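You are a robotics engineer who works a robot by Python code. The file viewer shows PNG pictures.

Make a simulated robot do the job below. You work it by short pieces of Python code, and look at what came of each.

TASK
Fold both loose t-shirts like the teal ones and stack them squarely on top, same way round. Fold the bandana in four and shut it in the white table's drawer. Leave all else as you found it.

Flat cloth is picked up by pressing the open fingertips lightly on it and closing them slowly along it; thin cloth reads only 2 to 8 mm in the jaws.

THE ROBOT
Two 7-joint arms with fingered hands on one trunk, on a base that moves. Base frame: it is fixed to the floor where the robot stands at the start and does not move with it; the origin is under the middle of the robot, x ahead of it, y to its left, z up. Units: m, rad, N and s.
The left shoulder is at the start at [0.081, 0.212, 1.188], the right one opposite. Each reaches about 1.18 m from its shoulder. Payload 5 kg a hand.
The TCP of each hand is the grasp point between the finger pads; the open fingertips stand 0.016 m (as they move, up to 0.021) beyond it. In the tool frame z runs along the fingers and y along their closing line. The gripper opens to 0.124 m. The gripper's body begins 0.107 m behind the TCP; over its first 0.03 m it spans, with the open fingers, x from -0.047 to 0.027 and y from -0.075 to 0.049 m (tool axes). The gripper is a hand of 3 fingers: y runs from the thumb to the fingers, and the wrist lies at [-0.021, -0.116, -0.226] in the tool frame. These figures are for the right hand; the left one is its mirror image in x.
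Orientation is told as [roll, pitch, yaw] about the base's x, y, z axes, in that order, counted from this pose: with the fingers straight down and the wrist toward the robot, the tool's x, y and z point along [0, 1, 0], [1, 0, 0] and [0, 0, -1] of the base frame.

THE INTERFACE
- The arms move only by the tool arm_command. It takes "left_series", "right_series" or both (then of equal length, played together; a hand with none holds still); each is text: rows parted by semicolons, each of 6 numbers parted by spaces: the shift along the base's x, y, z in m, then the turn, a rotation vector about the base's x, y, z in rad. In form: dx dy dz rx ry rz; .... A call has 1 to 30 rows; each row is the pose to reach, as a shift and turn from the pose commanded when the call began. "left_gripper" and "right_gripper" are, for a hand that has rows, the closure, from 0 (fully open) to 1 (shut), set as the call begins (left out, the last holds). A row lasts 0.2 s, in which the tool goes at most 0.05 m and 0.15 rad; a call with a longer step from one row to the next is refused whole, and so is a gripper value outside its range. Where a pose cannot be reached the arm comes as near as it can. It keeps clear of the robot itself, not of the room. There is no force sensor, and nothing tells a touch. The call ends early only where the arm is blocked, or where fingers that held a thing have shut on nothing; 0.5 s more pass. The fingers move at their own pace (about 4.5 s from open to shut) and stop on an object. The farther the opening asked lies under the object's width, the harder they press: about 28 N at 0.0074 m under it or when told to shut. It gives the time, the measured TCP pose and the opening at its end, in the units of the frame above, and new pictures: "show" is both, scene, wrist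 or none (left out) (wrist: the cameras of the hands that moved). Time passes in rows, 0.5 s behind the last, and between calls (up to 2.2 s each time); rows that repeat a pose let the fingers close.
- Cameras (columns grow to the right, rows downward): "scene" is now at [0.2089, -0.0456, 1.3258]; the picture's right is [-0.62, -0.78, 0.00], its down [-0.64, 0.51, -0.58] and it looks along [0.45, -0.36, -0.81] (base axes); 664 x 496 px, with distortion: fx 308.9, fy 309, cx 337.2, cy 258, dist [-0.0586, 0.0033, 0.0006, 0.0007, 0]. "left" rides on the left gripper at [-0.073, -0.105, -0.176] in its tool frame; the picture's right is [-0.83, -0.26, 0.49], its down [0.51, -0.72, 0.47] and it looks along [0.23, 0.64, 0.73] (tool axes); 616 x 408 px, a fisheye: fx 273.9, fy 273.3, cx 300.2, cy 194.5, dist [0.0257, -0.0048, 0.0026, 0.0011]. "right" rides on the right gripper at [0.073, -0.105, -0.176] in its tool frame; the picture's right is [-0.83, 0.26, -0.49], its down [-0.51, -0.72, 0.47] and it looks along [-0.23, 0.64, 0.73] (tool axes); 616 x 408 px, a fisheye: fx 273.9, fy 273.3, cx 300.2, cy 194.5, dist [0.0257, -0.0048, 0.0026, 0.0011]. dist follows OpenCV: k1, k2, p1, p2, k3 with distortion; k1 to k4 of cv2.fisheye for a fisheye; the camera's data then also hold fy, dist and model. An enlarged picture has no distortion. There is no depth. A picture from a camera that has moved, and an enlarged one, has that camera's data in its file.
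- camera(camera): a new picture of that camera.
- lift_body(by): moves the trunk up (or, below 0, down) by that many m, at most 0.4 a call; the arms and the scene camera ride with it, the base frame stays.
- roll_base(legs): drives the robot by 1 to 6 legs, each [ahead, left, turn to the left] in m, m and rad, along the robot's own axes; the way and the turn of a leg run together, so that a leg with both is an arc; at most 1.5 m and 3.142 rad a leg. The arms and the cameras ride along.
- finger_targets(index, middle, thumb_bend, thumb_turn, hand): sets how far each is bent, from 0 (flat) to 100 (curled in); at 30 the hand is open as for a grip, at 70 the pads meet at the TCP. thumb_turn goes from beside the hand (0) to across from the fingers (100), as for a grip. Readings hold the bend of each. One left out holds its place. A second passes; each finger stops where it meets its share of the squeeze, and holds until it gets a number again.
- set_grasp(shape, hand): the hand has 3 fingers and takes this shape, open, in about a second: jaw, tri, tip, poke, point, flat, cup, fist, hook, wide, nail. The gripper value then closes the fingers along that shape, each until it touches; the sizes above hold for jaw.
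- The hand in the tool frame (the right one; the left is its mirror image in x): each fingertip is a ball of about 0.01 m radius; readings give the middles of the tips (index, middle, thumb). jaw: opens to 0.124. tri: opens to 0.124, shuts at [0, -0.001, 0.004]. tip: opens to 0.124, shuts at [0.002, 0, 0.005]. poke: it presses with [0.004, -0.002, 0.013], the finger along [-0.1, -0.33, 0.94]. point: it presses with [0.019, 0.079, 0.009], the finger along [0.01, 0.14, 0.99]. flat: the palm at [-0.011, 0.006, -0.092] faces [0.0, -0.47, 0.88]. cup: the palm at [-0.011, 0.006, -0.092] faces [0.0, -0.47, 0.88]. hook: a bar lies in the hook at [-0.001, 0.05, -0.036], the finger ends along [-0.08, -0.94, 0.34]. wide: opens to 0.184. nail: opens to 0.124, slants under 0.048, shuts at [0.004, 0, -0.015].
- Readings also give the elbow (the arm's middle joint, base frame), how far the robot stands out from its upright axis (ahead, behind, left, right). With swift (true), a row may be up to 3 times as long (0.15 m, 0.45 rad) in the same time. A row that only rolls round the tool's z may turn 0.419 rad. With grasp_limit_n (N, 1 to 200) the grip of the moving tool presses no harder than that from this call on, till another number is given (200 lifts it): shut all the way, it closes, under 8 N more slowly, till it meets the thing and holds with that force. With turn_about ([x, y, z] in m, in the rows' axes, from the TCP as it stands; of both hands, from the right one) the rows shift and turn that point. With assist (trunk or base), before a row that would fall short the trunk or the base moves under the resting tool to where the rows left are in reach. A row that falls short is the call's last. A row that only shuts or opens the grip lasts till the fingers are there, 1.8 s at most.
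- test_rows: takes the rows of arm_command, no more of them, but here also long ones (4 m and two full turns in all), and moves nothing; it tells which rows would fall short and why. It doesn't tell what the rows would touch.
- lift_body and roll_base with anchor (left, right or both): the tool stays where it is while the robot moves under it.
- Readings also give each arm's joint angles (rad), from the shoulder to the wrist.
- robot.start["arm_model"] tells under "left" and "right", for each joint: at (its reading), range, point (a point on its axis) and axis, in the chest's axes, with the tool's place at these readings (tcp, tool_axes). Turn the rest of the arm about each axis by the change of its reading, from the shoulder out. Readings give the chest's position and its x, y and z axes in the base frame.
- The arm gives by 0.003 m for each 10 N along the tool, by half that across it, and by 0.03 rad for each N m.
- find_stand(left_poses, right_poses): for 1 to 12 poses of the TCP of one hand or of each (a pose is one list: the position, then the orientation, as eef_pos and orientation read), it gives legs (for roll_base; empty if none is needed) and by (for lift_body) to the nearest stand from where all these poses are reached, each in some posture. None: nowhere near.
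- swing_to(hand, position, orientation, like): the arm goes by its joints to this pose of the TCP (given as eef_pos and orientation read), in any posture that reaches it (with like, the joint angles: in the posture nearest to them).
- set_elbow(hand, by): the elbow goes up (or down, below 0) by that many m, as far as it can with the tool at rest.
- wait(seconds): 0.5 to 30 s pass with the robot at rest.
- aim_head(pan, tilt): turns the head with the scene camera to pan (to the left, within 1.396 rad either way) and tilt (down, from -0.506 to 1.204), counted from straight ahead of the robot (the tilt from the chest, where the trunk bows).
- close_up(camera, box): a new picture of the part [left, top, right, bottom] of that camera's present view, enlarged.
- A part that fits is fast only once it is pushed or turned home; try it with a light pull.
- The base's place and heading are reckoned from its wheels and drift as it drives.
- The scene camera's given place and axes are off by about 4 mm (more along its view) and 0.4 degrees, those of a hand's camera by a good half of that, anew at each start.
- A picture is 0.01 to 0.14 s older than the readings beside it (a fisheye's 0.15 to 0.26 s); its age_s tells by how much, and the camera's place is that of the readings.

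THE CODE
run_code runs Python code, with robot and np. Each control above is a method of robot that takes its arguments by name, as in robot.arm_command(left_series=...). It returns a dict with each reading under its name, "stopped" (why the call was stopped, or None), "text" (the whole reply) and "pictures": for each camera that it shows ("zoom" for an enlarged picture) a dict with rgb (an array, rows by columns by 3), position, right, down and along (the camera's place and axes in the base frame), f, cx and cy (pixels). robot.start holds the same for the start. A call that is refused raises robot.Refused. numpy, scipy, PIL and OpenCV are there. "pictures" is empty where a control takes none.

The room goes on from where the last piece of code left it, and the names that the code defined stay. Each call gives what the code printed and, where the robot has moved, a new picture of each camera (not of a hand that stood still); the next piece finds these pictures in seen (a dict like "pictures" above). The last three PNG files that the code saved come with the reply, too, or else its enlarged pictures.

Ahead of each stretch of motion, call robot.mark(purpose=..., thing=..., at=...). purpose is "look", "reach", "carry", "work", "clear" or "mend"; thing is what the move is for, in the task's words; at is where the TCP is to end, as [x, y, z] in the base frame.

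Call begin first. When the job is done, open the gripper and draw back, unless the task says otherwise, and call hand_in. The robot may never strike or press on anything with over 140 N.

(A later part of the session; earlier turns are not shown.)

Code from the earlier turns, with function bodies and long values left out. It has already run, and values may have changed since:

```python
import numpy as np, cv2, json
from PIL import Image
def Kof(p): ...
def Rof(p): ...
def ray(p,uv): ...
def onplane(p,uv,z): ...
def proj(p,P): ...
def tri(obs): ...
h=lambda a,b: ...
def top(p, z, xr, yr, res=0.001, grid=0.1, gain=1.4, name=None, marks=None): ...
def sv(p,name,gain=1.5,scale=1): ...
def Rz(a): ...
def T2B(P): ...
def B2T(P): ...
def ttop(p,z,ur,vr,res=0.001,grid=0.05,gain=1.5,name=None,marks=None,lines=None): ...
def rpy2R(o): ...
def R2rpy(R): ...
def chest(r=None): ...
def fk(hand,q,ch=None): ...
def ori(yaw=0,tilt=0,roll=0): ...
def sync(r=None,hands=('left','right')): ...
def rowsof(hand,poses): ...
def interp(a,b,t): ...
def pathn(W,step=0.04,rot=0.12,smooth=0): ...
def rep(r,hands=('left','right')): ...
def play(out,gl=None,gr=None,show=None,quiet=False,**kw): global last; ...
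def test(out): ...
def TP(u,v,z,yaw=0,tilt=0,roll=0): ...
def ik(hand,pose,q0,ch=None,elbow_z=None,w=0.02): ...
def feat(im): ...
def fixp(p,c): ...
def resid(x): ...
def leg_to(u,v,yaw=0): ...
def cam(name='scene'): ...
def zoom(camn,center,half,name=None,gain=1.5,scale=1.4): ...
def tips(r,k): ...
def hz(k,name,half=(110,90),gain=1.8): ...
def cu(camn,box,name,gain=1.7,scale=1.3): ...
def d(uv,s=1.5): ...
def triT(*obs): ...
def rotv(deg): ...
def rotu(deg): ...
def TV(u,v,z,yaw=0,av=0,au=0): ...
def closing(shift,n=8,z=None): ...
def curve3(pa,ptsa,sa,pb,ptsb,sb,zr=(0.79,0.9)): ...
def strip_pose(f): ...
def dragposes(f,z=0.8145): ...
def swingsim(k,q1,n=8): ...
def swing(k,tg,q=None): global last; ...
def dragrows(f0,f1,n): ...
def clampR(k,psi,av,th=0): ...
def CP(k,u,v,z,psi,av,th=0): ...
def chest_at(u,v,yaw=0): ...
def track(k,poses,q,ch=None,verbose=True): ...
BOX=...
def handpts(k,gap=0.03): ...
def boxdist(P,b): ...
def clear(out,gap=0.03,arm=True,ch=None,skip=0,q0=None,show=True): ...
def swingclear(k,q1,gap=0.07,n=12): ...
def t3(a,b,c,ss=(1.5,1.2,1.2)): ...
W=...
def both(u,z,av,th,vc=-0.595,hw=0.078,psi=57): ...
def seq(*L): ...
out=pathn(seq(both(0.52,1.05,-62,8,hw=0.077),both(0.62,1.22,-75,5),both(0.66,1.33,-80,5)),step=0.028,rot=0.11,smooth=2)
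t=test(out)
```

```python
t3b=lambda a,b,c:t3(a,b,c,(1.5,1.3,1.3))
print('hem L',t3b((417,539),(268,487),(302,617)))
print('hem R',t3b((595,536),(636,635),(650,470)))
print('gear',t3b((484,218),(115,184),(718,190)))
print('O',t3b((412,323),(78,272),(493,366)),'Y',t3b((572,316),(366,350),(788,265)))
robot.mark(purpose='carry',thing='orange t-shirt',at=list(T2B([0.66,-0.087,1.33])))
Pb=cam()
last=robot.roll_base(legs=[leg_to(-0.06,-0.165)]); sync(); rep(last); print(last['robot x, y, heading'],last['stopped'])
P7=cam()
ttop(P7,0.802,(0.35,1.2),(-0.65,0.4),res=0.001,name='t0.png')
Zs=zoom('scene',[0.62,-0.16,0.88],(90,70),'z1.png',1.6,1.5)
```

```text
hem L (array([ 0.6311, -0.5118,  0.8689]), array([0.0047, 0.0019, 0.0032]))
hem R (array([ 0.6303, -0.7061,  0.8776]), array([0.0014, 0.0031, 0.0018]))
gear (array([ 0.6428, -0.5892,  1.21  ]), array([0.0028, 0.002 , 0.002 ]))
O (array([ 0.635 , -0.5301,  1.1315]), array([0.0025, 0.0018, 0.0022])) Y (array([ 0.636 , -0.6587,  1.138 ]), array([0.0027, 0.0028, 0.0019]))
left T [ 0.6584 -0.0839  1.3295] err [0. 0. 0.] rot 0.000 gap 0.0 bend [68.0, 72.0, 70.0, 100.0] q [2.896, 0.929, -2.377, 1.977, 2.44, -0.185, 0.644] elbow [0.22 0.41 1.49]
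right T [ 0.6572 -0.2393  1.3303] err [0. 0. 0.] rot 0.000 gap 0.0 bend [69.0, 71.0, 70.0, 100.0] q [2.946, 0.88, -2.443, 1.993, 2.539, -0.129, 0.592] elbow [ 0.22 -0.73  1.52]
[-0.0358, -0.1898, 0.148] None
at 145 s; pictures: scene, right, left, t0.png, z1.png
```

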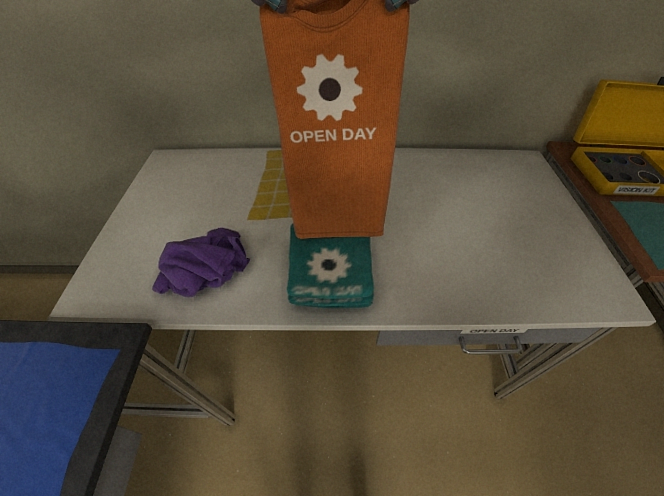

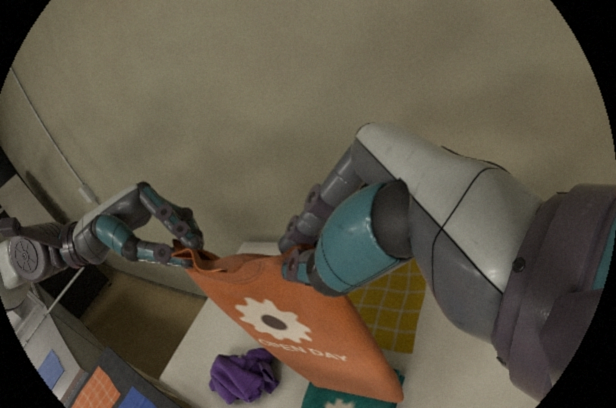

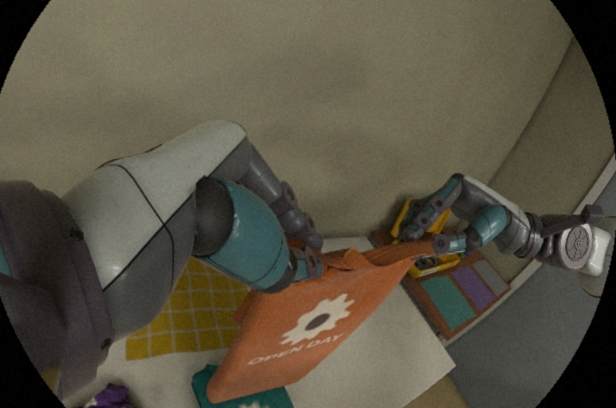

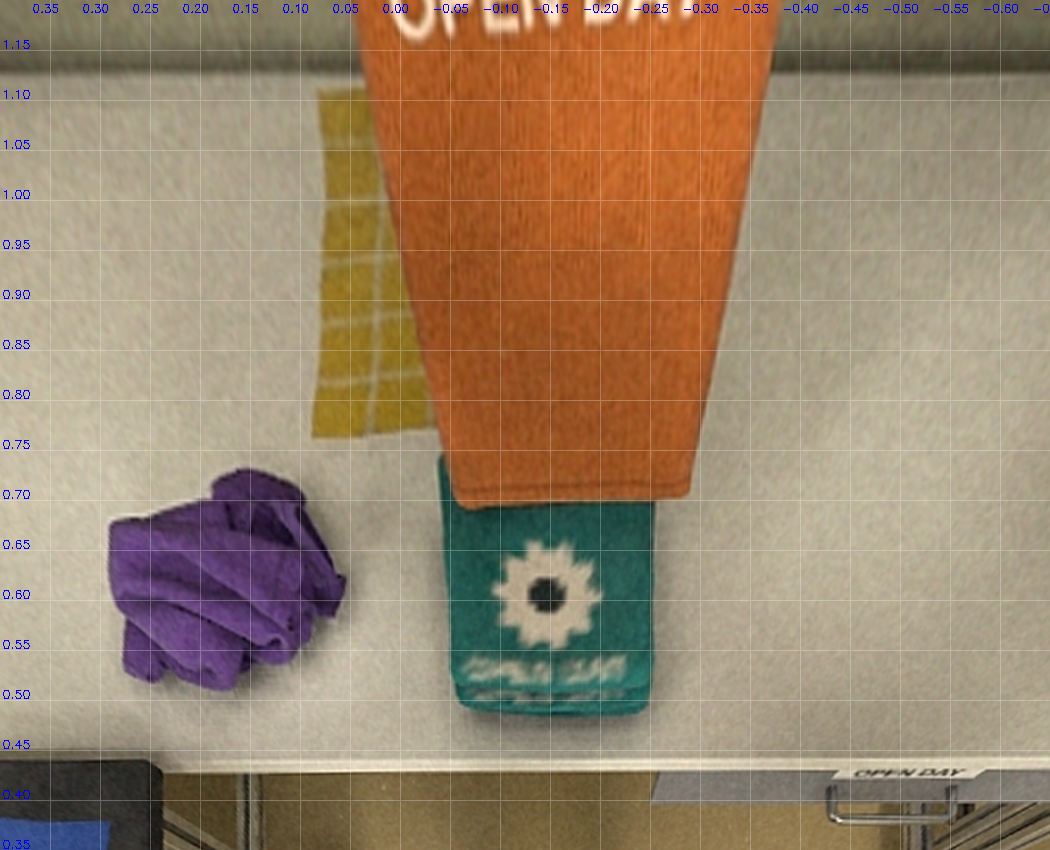

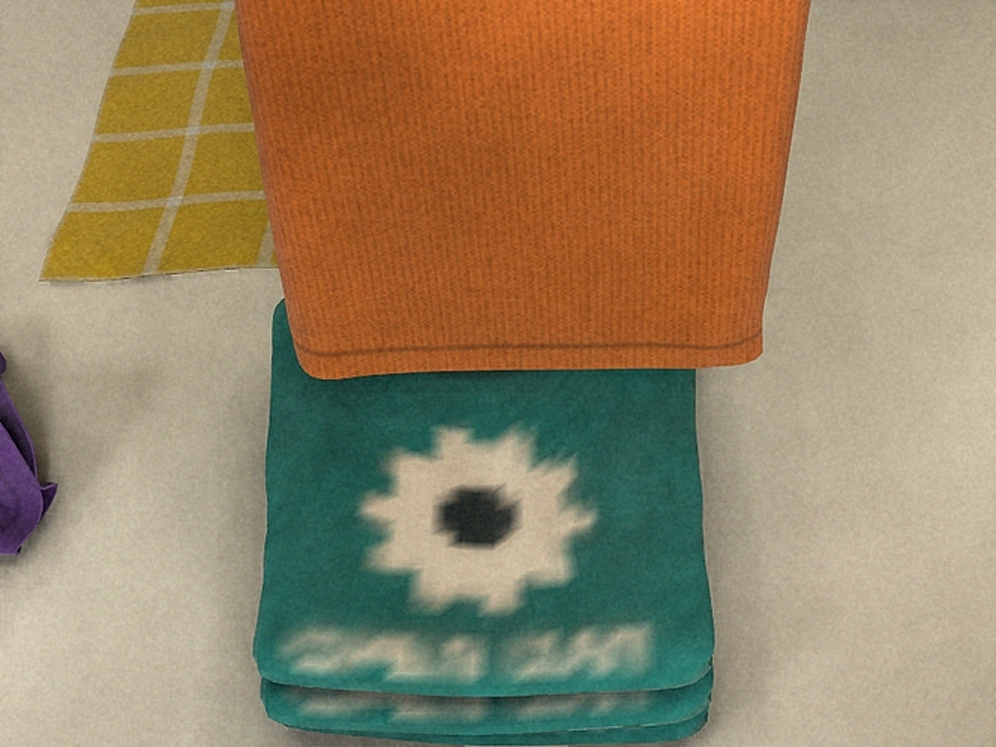

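```python
Zr=zoom('right',[0.62,-0.16,0.85],(70,40),'z2.png',1.8,1.3)
def locate(pa,pb,u,v,z,hw=0.03,sr=0.03,f=feat):
    ref=f(ttop(pa,z,(u-hw,u+hw),(v-hw,v+hw),grid=0,gain=1)); im=f(ttop(pb,z,(u-hw-sr,u+hw+sr),(v-hw-sr,v+hw+sr),grid=0,gain=1))
    c=cv2.matchTemplate(im,ref,cv2.TM_CCOEFF_NORMED); _,mx,_,loc=cv2.minMaxLoc(c); n=int(round(sr/0.001))
    return np.array([-(loc[1]-n)*.001,-(loc[0]-n)*.001]),round(mx,2)
gray=lambda im:im.astype(np.float32).mean(2)
print('bandana',locate(Pb,P7,0.775,0.07,0.801),locate(Pb,P7,1.1,0.07,0.801),'label',locate(Pb,P7,0.435,-0.49,0.78,f=gray))
for z in (0.84,0.845,0.85,0.855,0.86): print(z,locate(Pb,P7,0.57,-0.15,z,0.05,0.03,gray))
ttop(Zs,0.85,(0.43,0.78),(-0.3,0.0),res=0.0005,name='t0.png',grid=0.025)
ttop(Pb,0.85,(0.43,0.78),(-0.3,0.0),res=0.0005,name='t1.png',grid=0.025)
```

```text
bandana (array([0.001, 0.004]), 0.99) (array([0.   , 0.005]), 0.99) label (array([0.002, 0.029]), 0.89)
0.84 (array([ 0.002, -0.007]), 0.99)
0.845 (array([ 0.002, -0.003]), 0.99)
0.85 (array([0.002, 0.001]), 0.98)
0.855 (array([0.002, 0.004]), 0.98)
0.86 (array([0.002, 0.008]), 0.98)
at 146 s; pictures: z2.png, t0.png, t1.png
```

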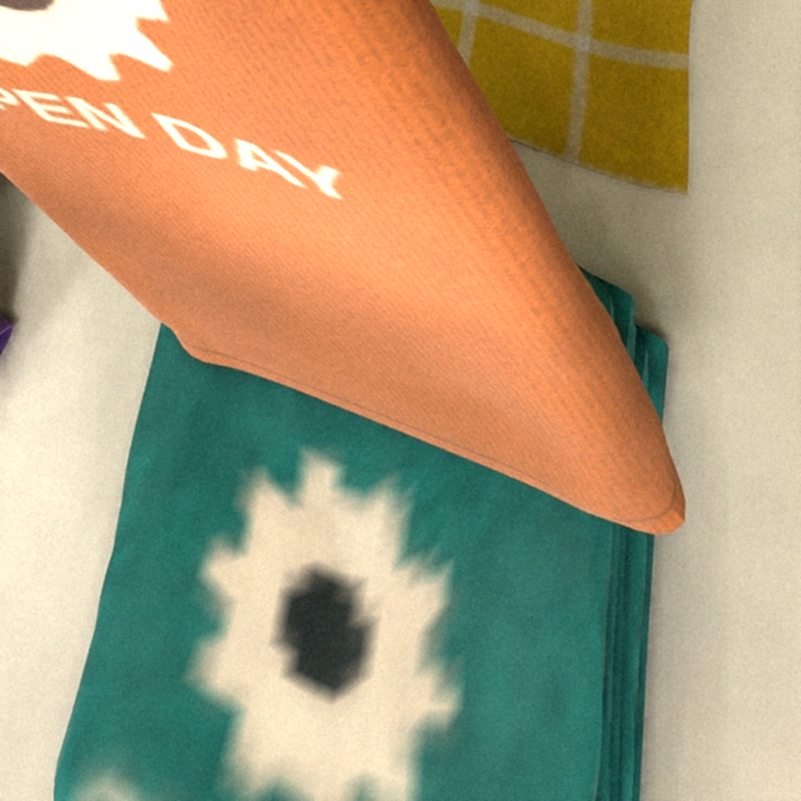

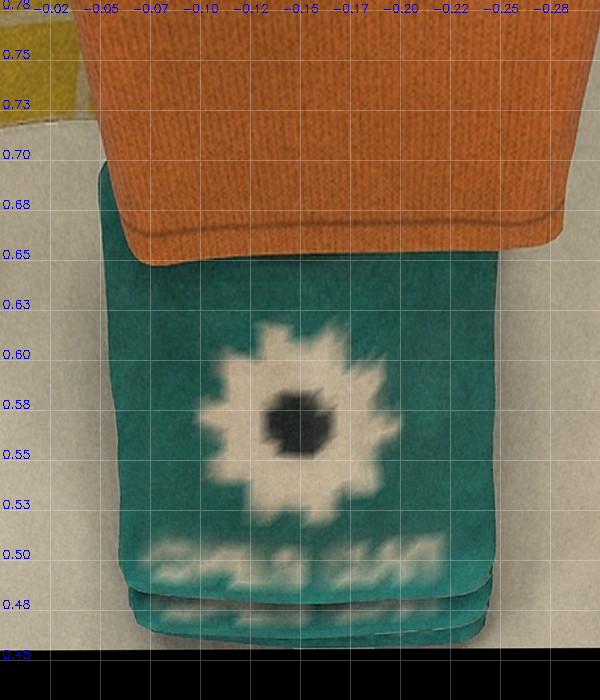

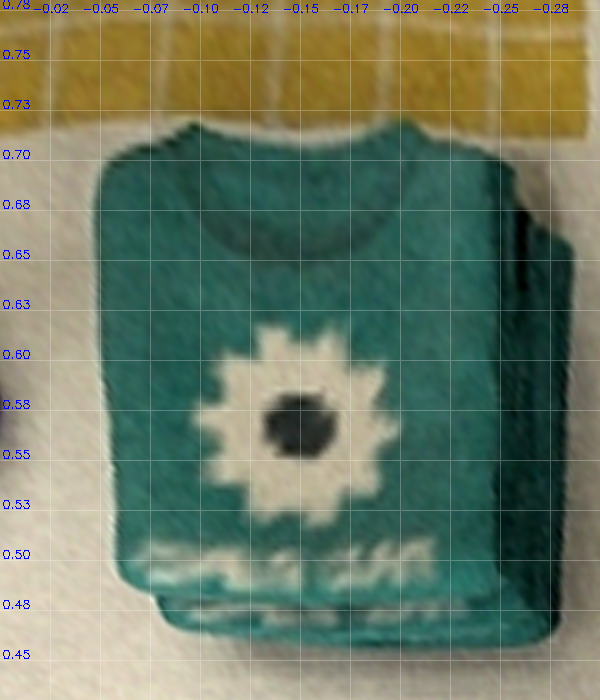

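```python
BOX['teal']=((0.478,0.72),(-0.25,-0.05),(0.80,0.857)); BOX['dark']=((-1.0,0.42),(0.22,1.0),(0.7,0.83))
def both(u,z,av,th,vc=-0.153,hw=0.078,psi=57,dz=0.003): return {'left':CP('left',u,vc+hw,z+dz,psi,av,th),'right':CP('right',u,vc-hw,z-dz,psi,av,th)}
robot.mark(purpose='work',thing='orange t-shirt, lay its lower half on the stack',at=list(T2B([0.70,-0.075,1.30])))
out=pathn(seq(both(0.752,1.328,-80,5)),step=0.016); t=test(out)
if 'every row' in t['text']:
    r=play(out)
    Zs=zoom('scene',[0.66,-0.16,0.88],(80,60),'z1.png',1.6,1.5)
    Zl=zoom('left',[0.72,-0.15,0.9],(70,60),'z2.png',1.6,1.3)
    Zr=zoom('right',[0.72,-0.15,0.9],(70,60),'z3.png',1.6,1.3)
```

```text
6 rows: every row is in reach
left fingertips at the last pose, as now bent (base frame): [[0.753, 0.014, 1.336], [0.751, 0.03, 1.316], [0.735, 0.017, 1.328]]
right fingertips at the last pose, as now bent (base frame): [[0.771, -0.122, 1.33], [0.776, -0.135, 1.309], [0.757, -0.132, 1.32]]
left T [ 0.7526 -0.075   1.3308] err [ 0.0006  0.0001 -0.0002] rot 0.002 gap 0.0 bend [68.0, 72.0, 70.0, 100.0] q [2.55, 0.909, -2.007, 1.714, 2.265, -0.367, 0.691] elbow [0.29 0.4  1.43]
right T [ 0.7517 -0.2321  1.325 ] err [-0.0002 -0.0012 -0.    ] rot 0.001 gap 0.0 bend [69.0, 71.0, 70.0, 100.0] q [2.588, 0.855, -2.075, 1.73, 2.285, -0.298, 0.716] elbow [ 0.3  -0.72  1.44]
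at 150 s; pictures: scene, right, left, z1.png, z2.png, z3.png
```

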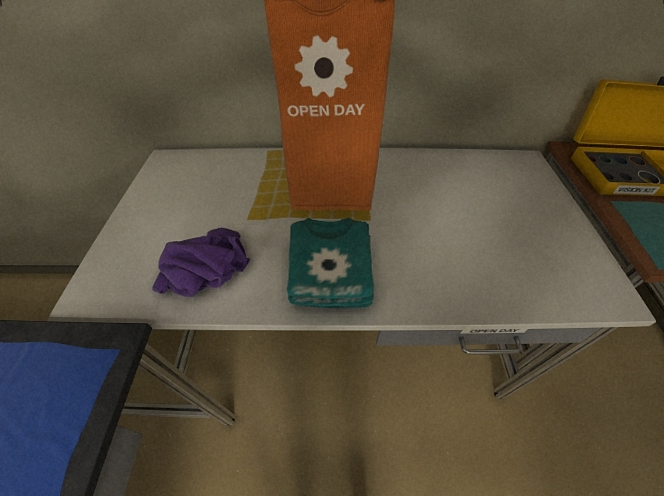

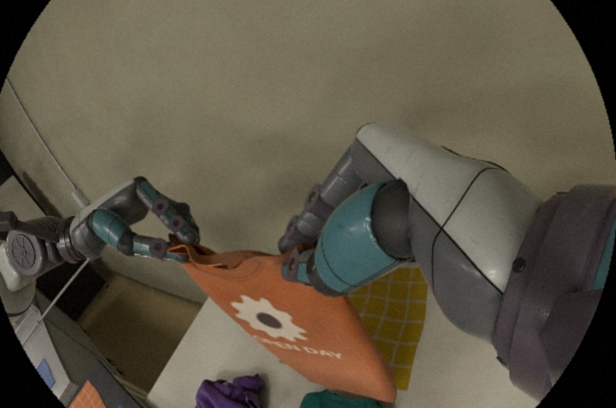

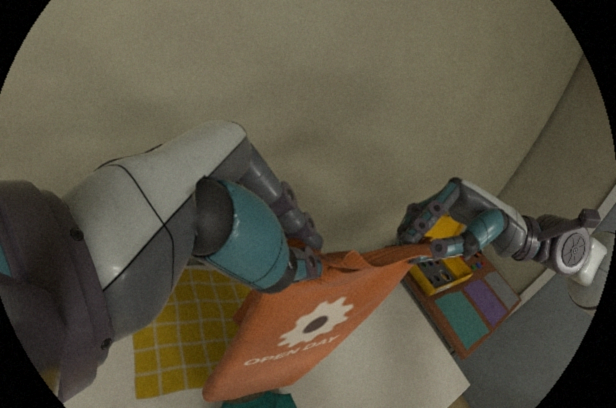

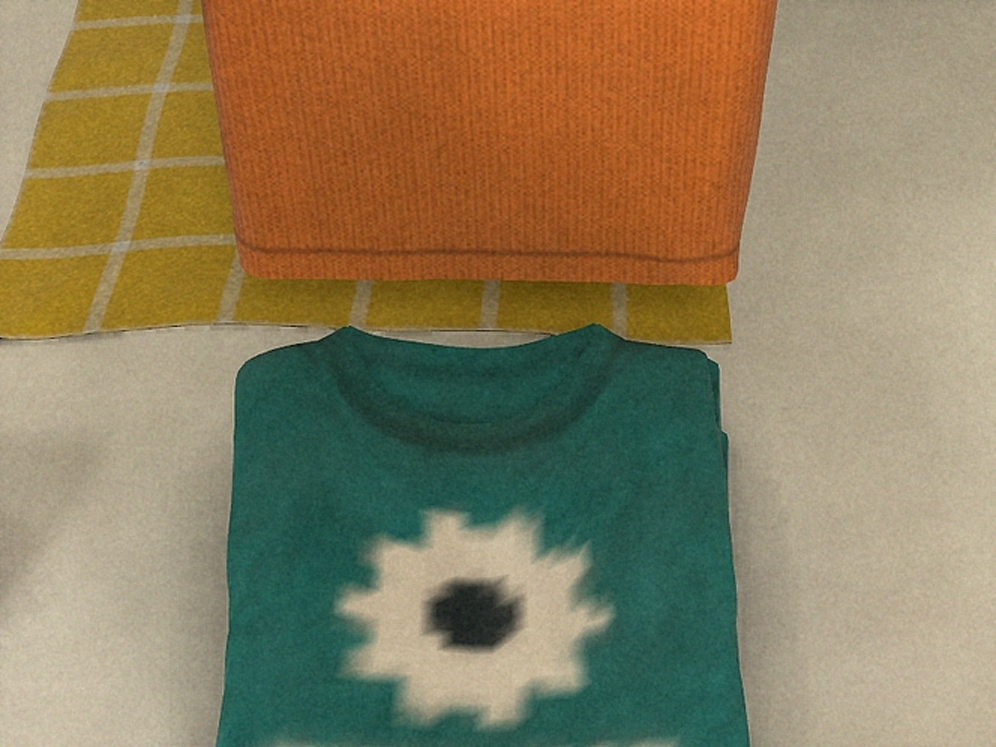

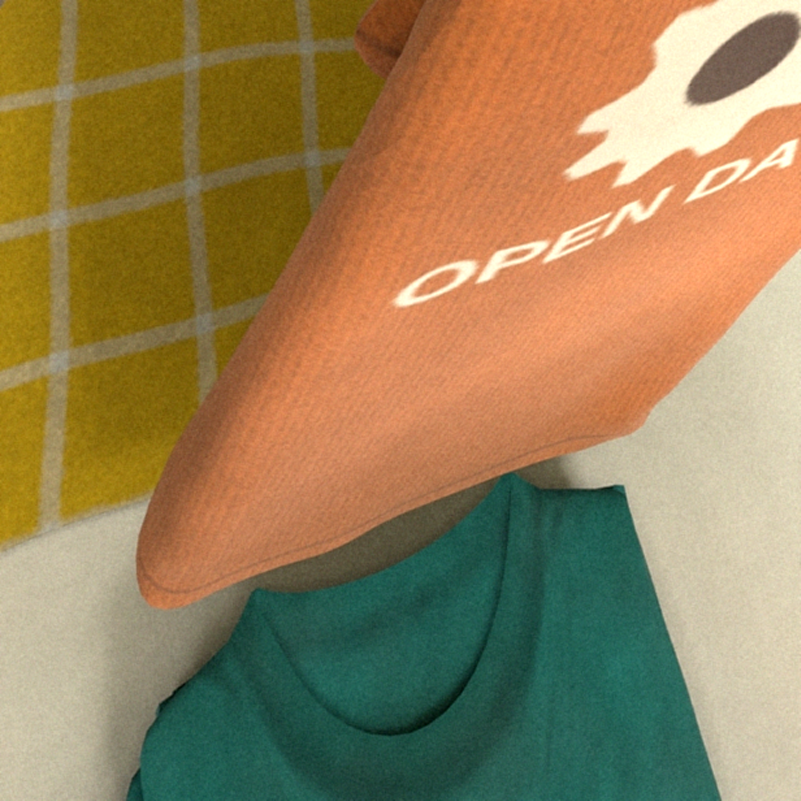

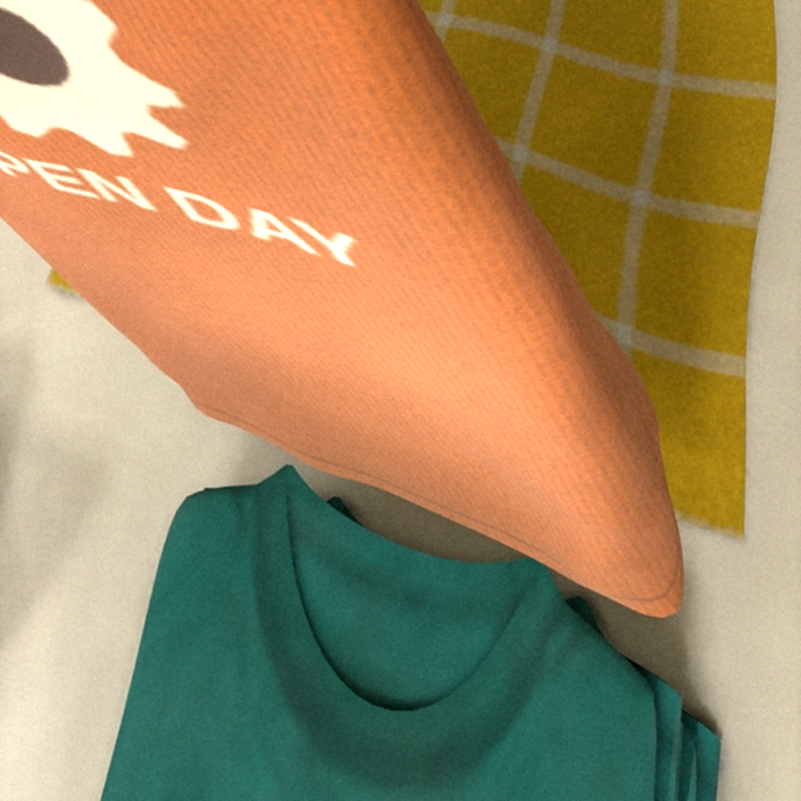

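```python
print('hem L',t3b((250,276),(200,408),(165,608)),'hem R',t3b((735,280),(668,616),(640,428)))
print('neck L',t3b((348,326),(290,466),(257,589)),'neck R',t3b((594,324),(545,562),(513,473)))
out=pathn(seq(both(0.74,1.298,-80,5),both(0.69,1.28,-76,5),both(0.62,1.235,-72,5),both(0.56,1.18,-72,5)),step=0.015,smooth=2); t=test(out)
if 'every row' in t['text']:
    r=play(out)
    Zs=zoom('scene',[0.62,-0.16,0.88],(80,60),'z1.png',1.6,1.5)
    Zl=zoom('left',[0.65,-0.12,0.88],(80,70),'z2.png',1.6,1.3)
    Zr=zoom('right',[0.65,-0.18,0.88],(80,70),'z3.png',1.6,1.3)
```

```text
hem L (array([ 0.7282, -0.0566,  0.8717]), array([0.0031, 0.0016, 0.0026])) hem R (array([ 0.7225, -0.2518,  0.8754]), array([0.0024, 0.0035, 0.002 ]))
neck L (array([ 0.7258, -0.0936,  0.8463]), array([0.0018, 0.0015, 0.002 ])) neck R (array([ 0.7286, -0.2001,  0.8455]), array([0.0035, 0.0019, 0.0032]))
19 rows: every row is in reach
left fingertips at the last pose, as now bent (base frame): [[0.562, -0.015, 1.189], [0.563, 0.001, 1.168], [0.545, -0.011, 1.178]]
right fingertips at the last pose, as now bent (base frame): [[0.581, -0.151, 1.183], [0.588, -0.163, 1.162], [0.568, -0.16, 1.171]]
left T [ 0.56   -0.0747  1.1829] err [-0.      0.0003 -0.0001] rot 0.003 gap 0.0 bend [68.0, 72.0, 70.0, 100.0] q [2.232, 1.272, -1.868, 2.306, 0.801, -0.258, 1.787] elbow [0.18 0.49 1.3 ]
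right T [ 0.5598 -0.2319  1.1775] err [-0.0001 -0.001   0.0005] rot 0.001 gap 0.0 bend [70.0, 71.0, 70.0, 100.0] q [2.791, 1.014, -2.555, 2.321, 2.655, 0.288, 0.105] elbow [ 0.22 -0.78  1.44]
at 155 s; pictures: scene, right, left, z1.png, z2.png, z3.png
```

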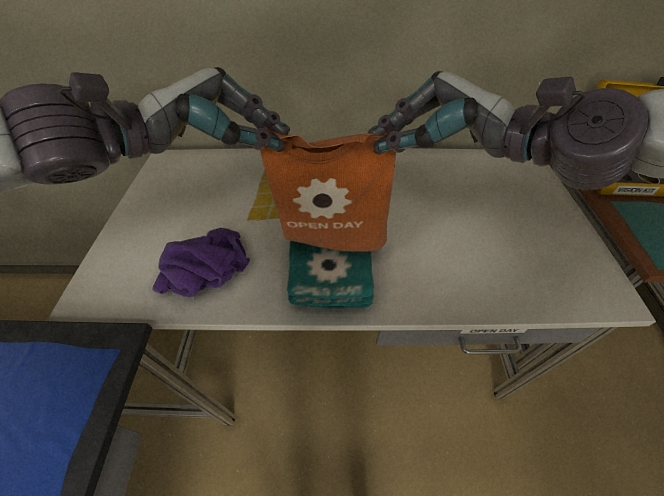

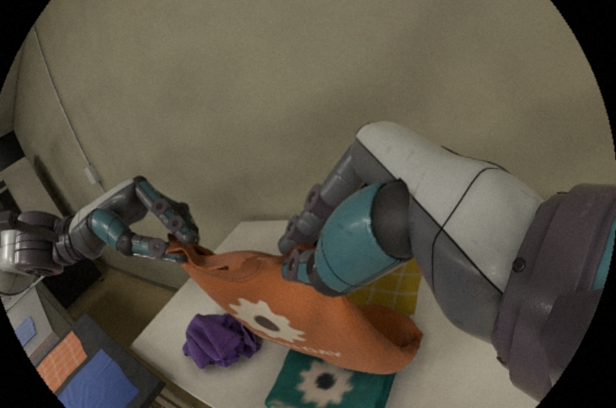

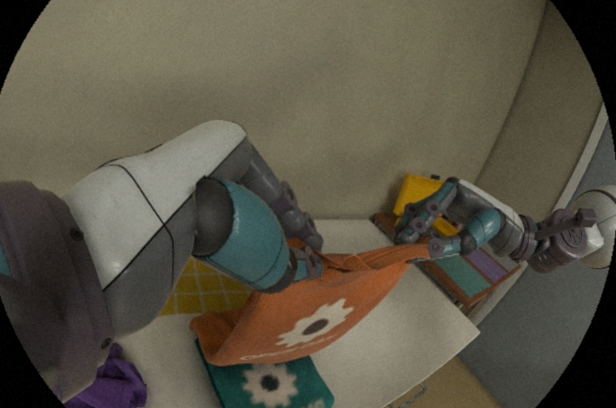

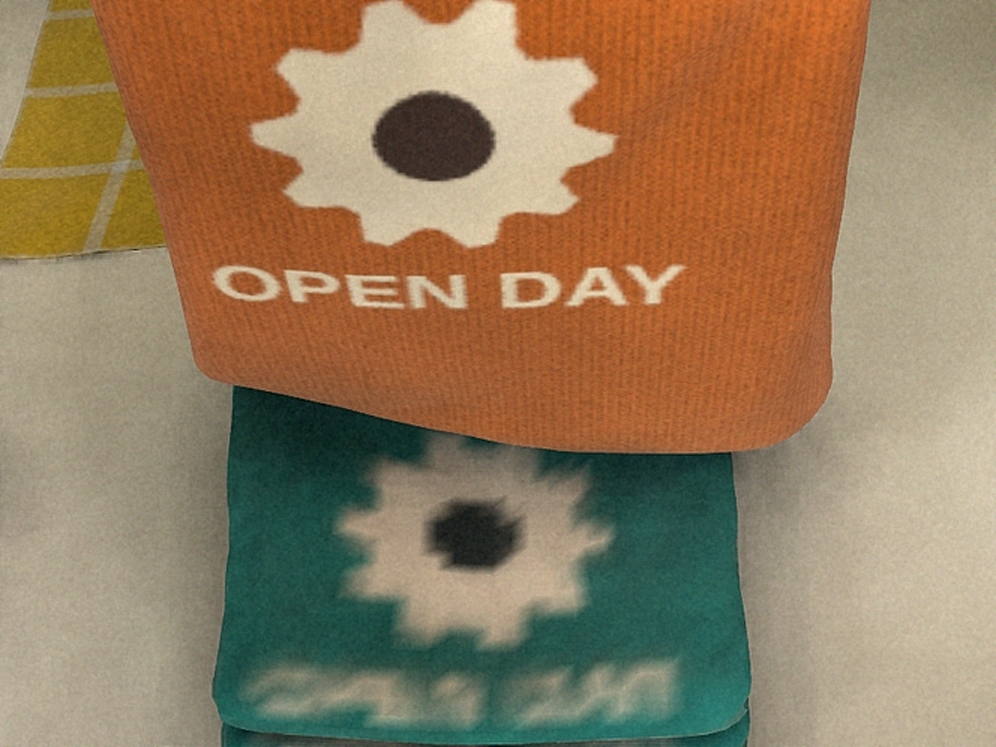

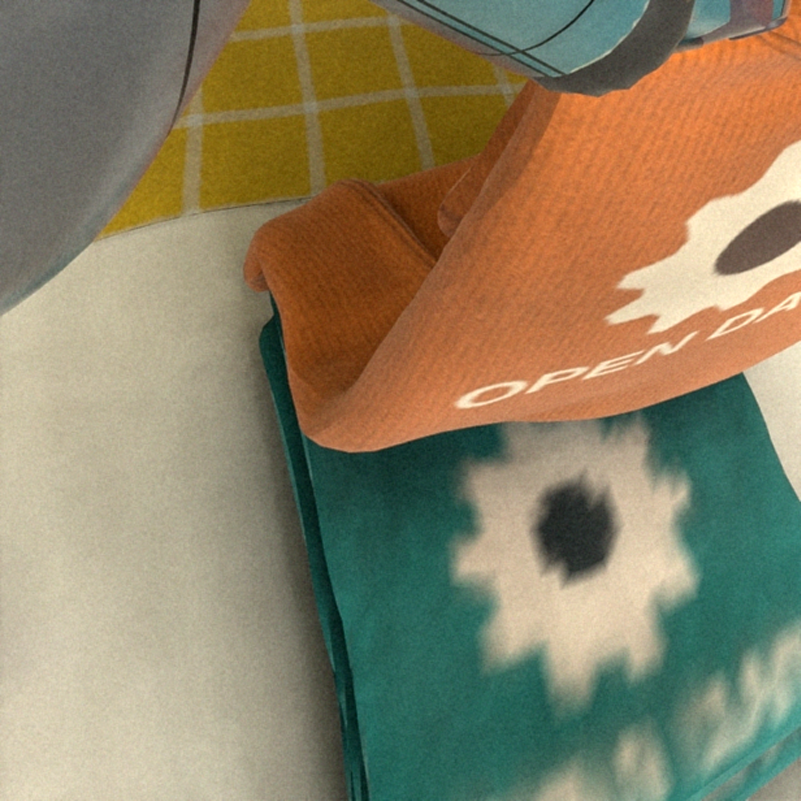

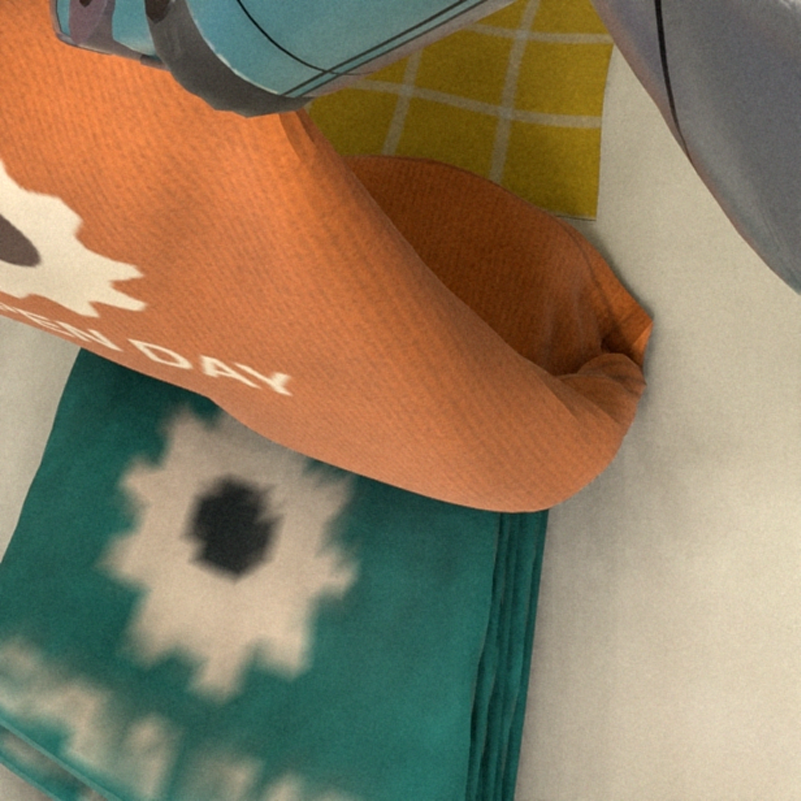

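```python
box=[[(0.48,-0.056),(0.70,-0.054),(0.72,-0.094),(0.72,-0.2),(0.70,-0.248),(0.48,-0.248),(0.48,-0.056)]]
a=ttop(Zl,0.858,(0.45,0.82),(-0.33,0.03),res=0.0006,lines=box,gain=1.7)
b=ttop(Zr,0.858,(0.45,0.82),(-0.33,0.03),res=0.0006,lines=box,gain=1.7)
Image.fromarray(np.hstack([a,b])).save('t0.png')
zoom('right',[0.70,-0.25,0.86],(45,40),'z3.png',2.0,1.3)
```

```text
at 155 s; pictures: t0.png, z3.png
```

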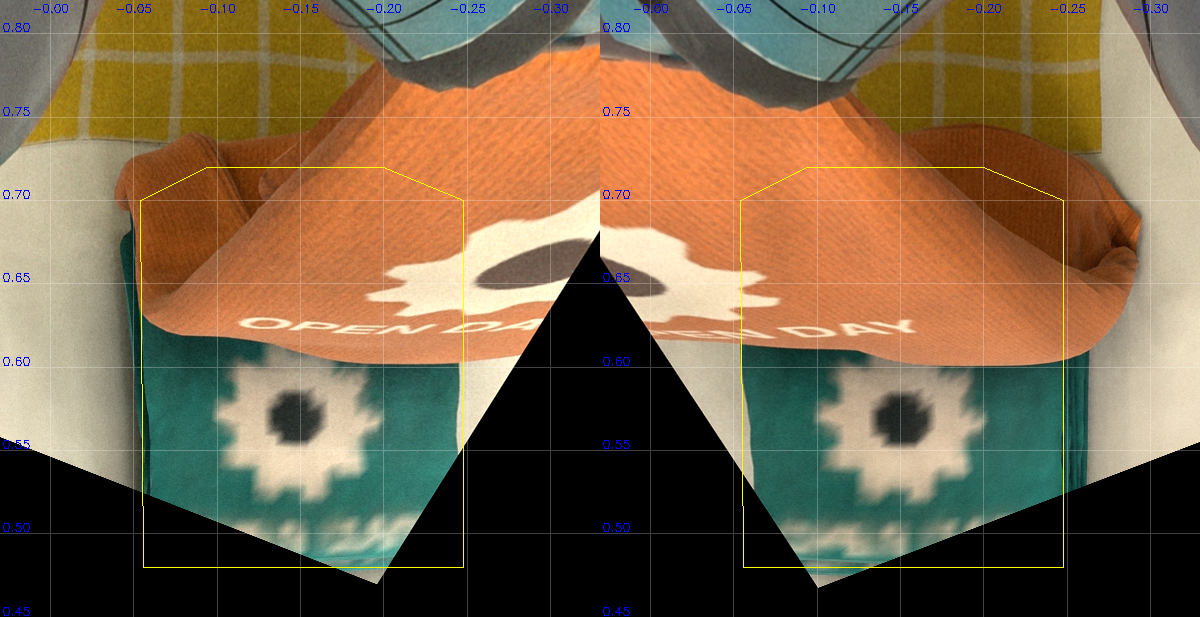

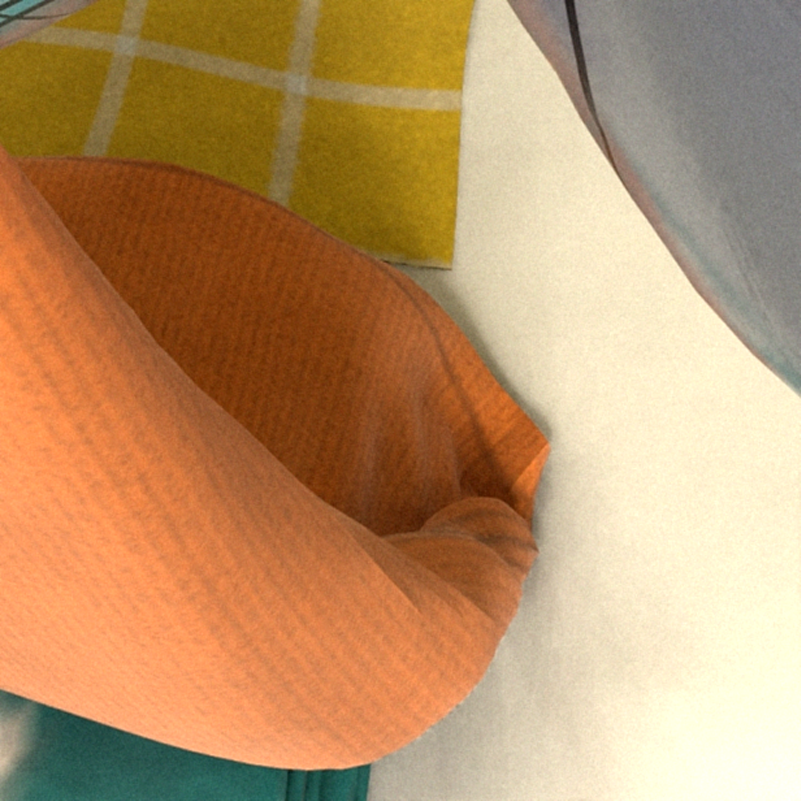

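```python
robot.mark(purpose='mend',thing='orange t-shirt, open flap',at=list(T2B([0.70,-0.075,1.34])))
out=pathn(seq(both(0.63,1.255,-74,5),both(0.70,1.31,-78,5),both(0.70,1.345,-80,5)),step=0.022,smooth=2)
r=play(out)
Zs=zoom('scene',[0.68,-0.16,0.92],(90,70),'z1.png',1.6,1.5)
Zl=zoom('left',[0.70,-0.12,0.92],(70,60),'z2.png',1.6,1.3)
Zr=zoom('right',[0.70,-0.2,0.92],(70,60),'z3.png',1.6,1.3)
```

```text
left T [ 0.6997 -0.0753  1.3478] err [-0.0003 -0.0003 -0.0002] rot 0.006 gap 0.0 bend [68.0, 72.0, 70.0, 100.0] q [2.499, 1.007, -1.857, 1.85, 1.984, -0.442, 0.955] elbow [0.26 0.43 1.4 ]
right T [ 0.6997 -0.2327  1.3417] err [-0.0001 -0.0017 -0.0003] rot 0.001 gap 0.0 bend [69.0, 71.0, 70.0, 100.0] q [2.752, 0.887, -2.213, 1.864, 2.279, -0.248, 0.792] elbow [ 0.26 -0.73  1.48]
at 160 s; pictures: scene, right, left, z1.png, z2.png, z3.png
```

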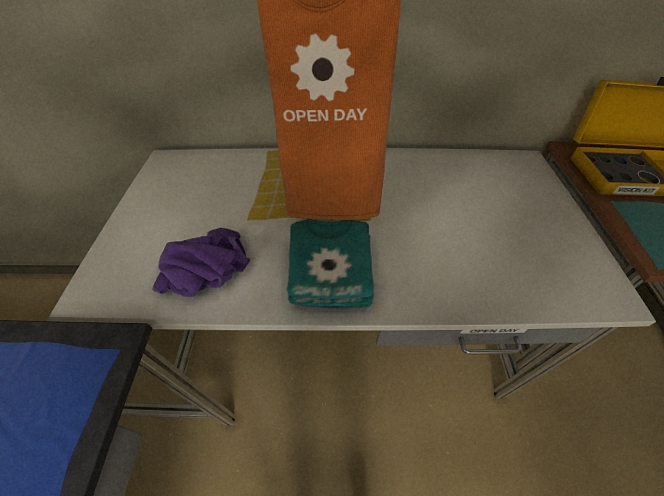

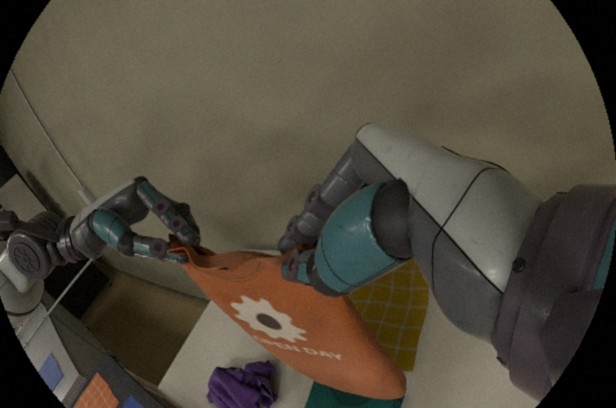

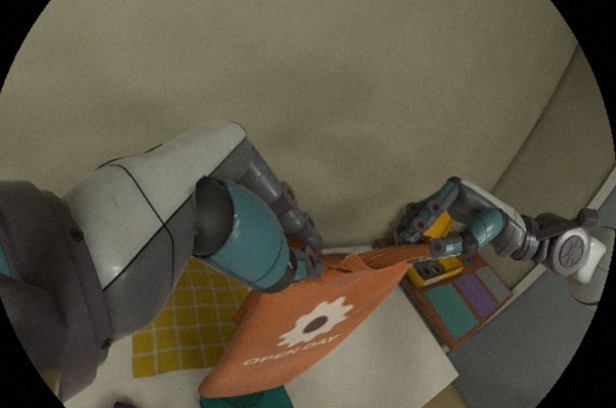

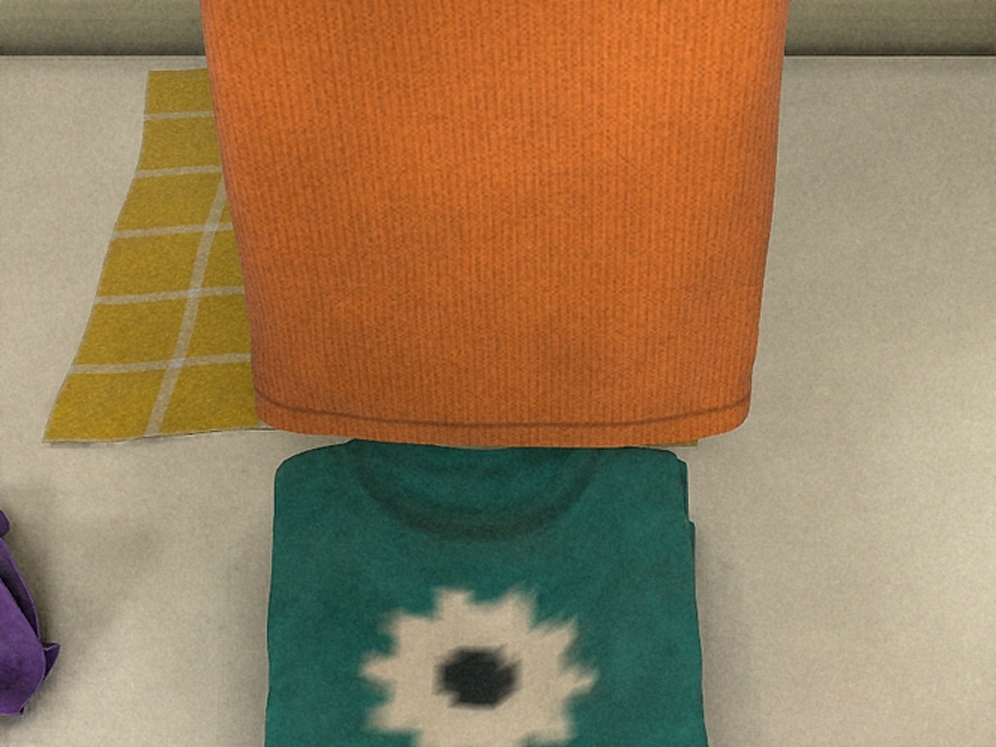

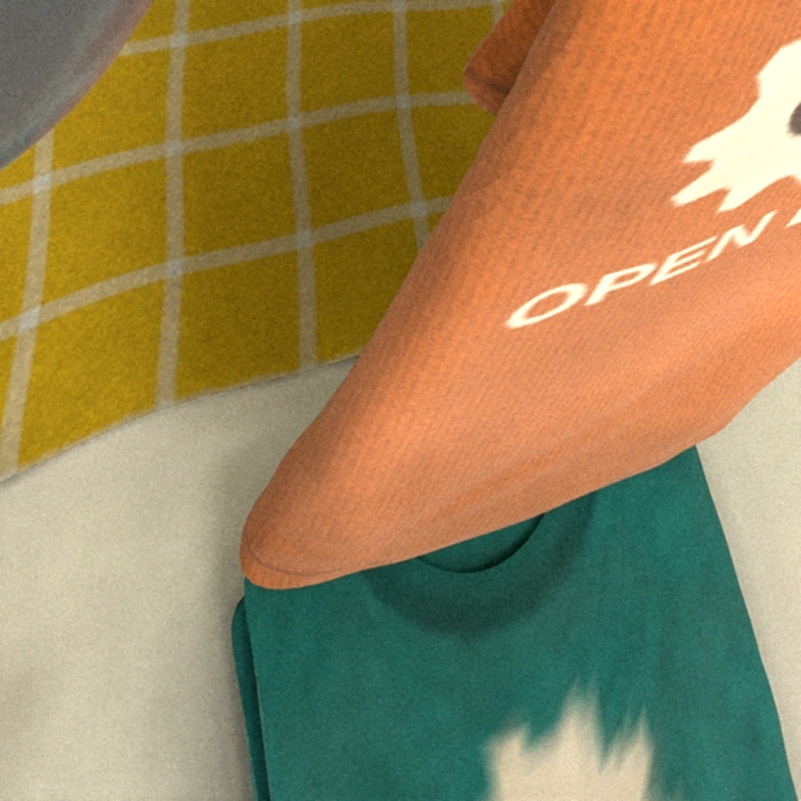

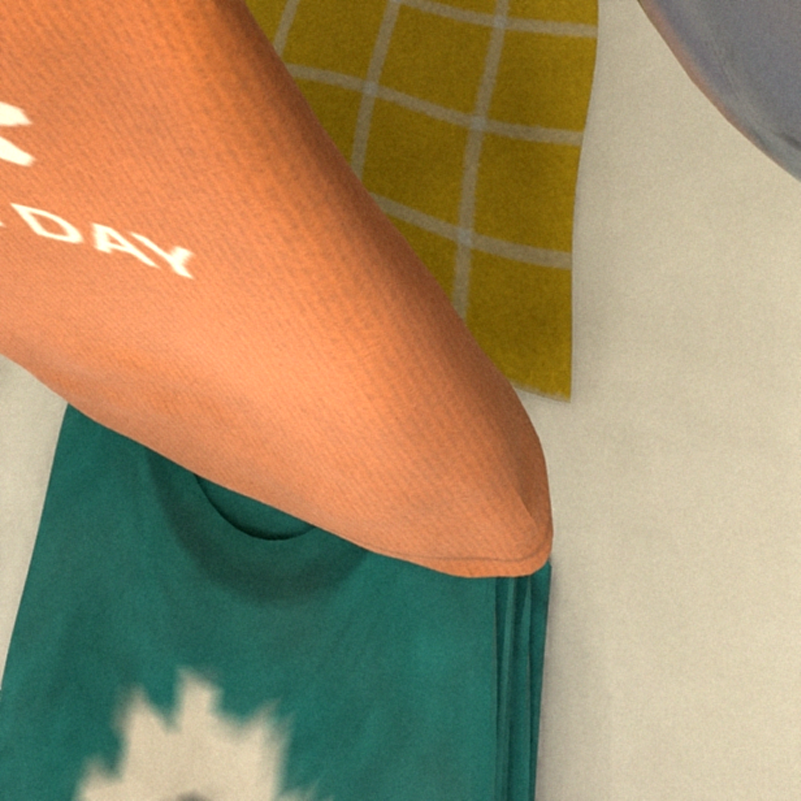

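```python
print('hem mid',t3b((500,448),None,(480,535)),'L',t3b((262,420),(80,410),(255,580)),'R',t3b((745,425),(540,570),(720,428)))
robot.mark(purpose='work',thing='orange t-shirt, lay its lower half on the stack',at=list(T2B([0.55,-0.075,1.19])))
out=pathn(seq(both(0.728,1.318,-80,5,vc=-0.151),both(0.715,1.302,-79,5,vc=-0.151),both(0.66,1.285,-76,5,vc=-0.151),both(0.60,1.245,-72,5,vc=-0.151),both(0.545,1.19,-72,5,vc=-0.151)),step=[0.01,0.008,0.012,0.015,0.015],smooth=1); t=test(out)
if 'every row' in t['text']:
    r=play(out)
    Zl=zoom('left',[0.65,-0.12,0.88],(80,70),'z2.png',1.6,1.3)
    Zr=zoom('right',[0.65,-0.18,0.88],(80,70),'z3.png',1.6,1.3)
    def pair(z=0.858):
        a=ttop(Zl,z,(0.45,0.82),(-0.33,0.03),res=0.0006,lines=box,gain=1.7); b=ttop(Zr,z,(0.45,0.82),(-0.33,0.03),res=0.0006,lines=box,gain=1.7)
        Image.fromarray(np.hstack([a,b])).save('t0.png')
    pair()
```

```text
hem mid (array([ 0.6798, -0.1483,  0.8713]), array([0.0107, 0.0107])) L (array([ 0.6892, -0.0547,  0.8765]), array([0.011 , 0.0133, 0.0029])) R (array([ 0.6862, -0.2631,  0.8781]), array([0.011 , 0.0053, 0.0147]))
23 rows: every row is in reach
left fingertips at the last pose, as now bent (base frame): [[0.547, -0.015, 1.199], [0.548, 0.001, 1.178], [0.53, -0.011, 1.188]]
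right fingertips at the last pose, as now bent (base frame): [[0.565, -0.151, 1.193], [0.573, -0.164, 1.172], [0.553, -0.16, 1.181]]
left T [ 0.5444 -0.0732  1.1931] err [-0.0005 -0.0003  0.0001] rot 0.002 gap 0.0 bend [68.0, 72.0, 70.0, 100.0] q [2.248, 1.302, -1.852, 2.346, 0.845, -0.286, 1.761] elbow [0.16 0.49 1.3 ]
right T [ 0.5444 -0.2301  1.1874] err [-0.0004 -0.0012  0.0004] rot 0.004 gap 0.0 bend [70.0, 71.0, 70.0, 100.0] q [2.829, 1.033, -2.56, 2.361, 2.758, 0.295, 0.01] elbow [ 0.21 -0.78  1.44]
at 166 s; pictures: scene, right, left, z2.png, z3.png, t0.png
```

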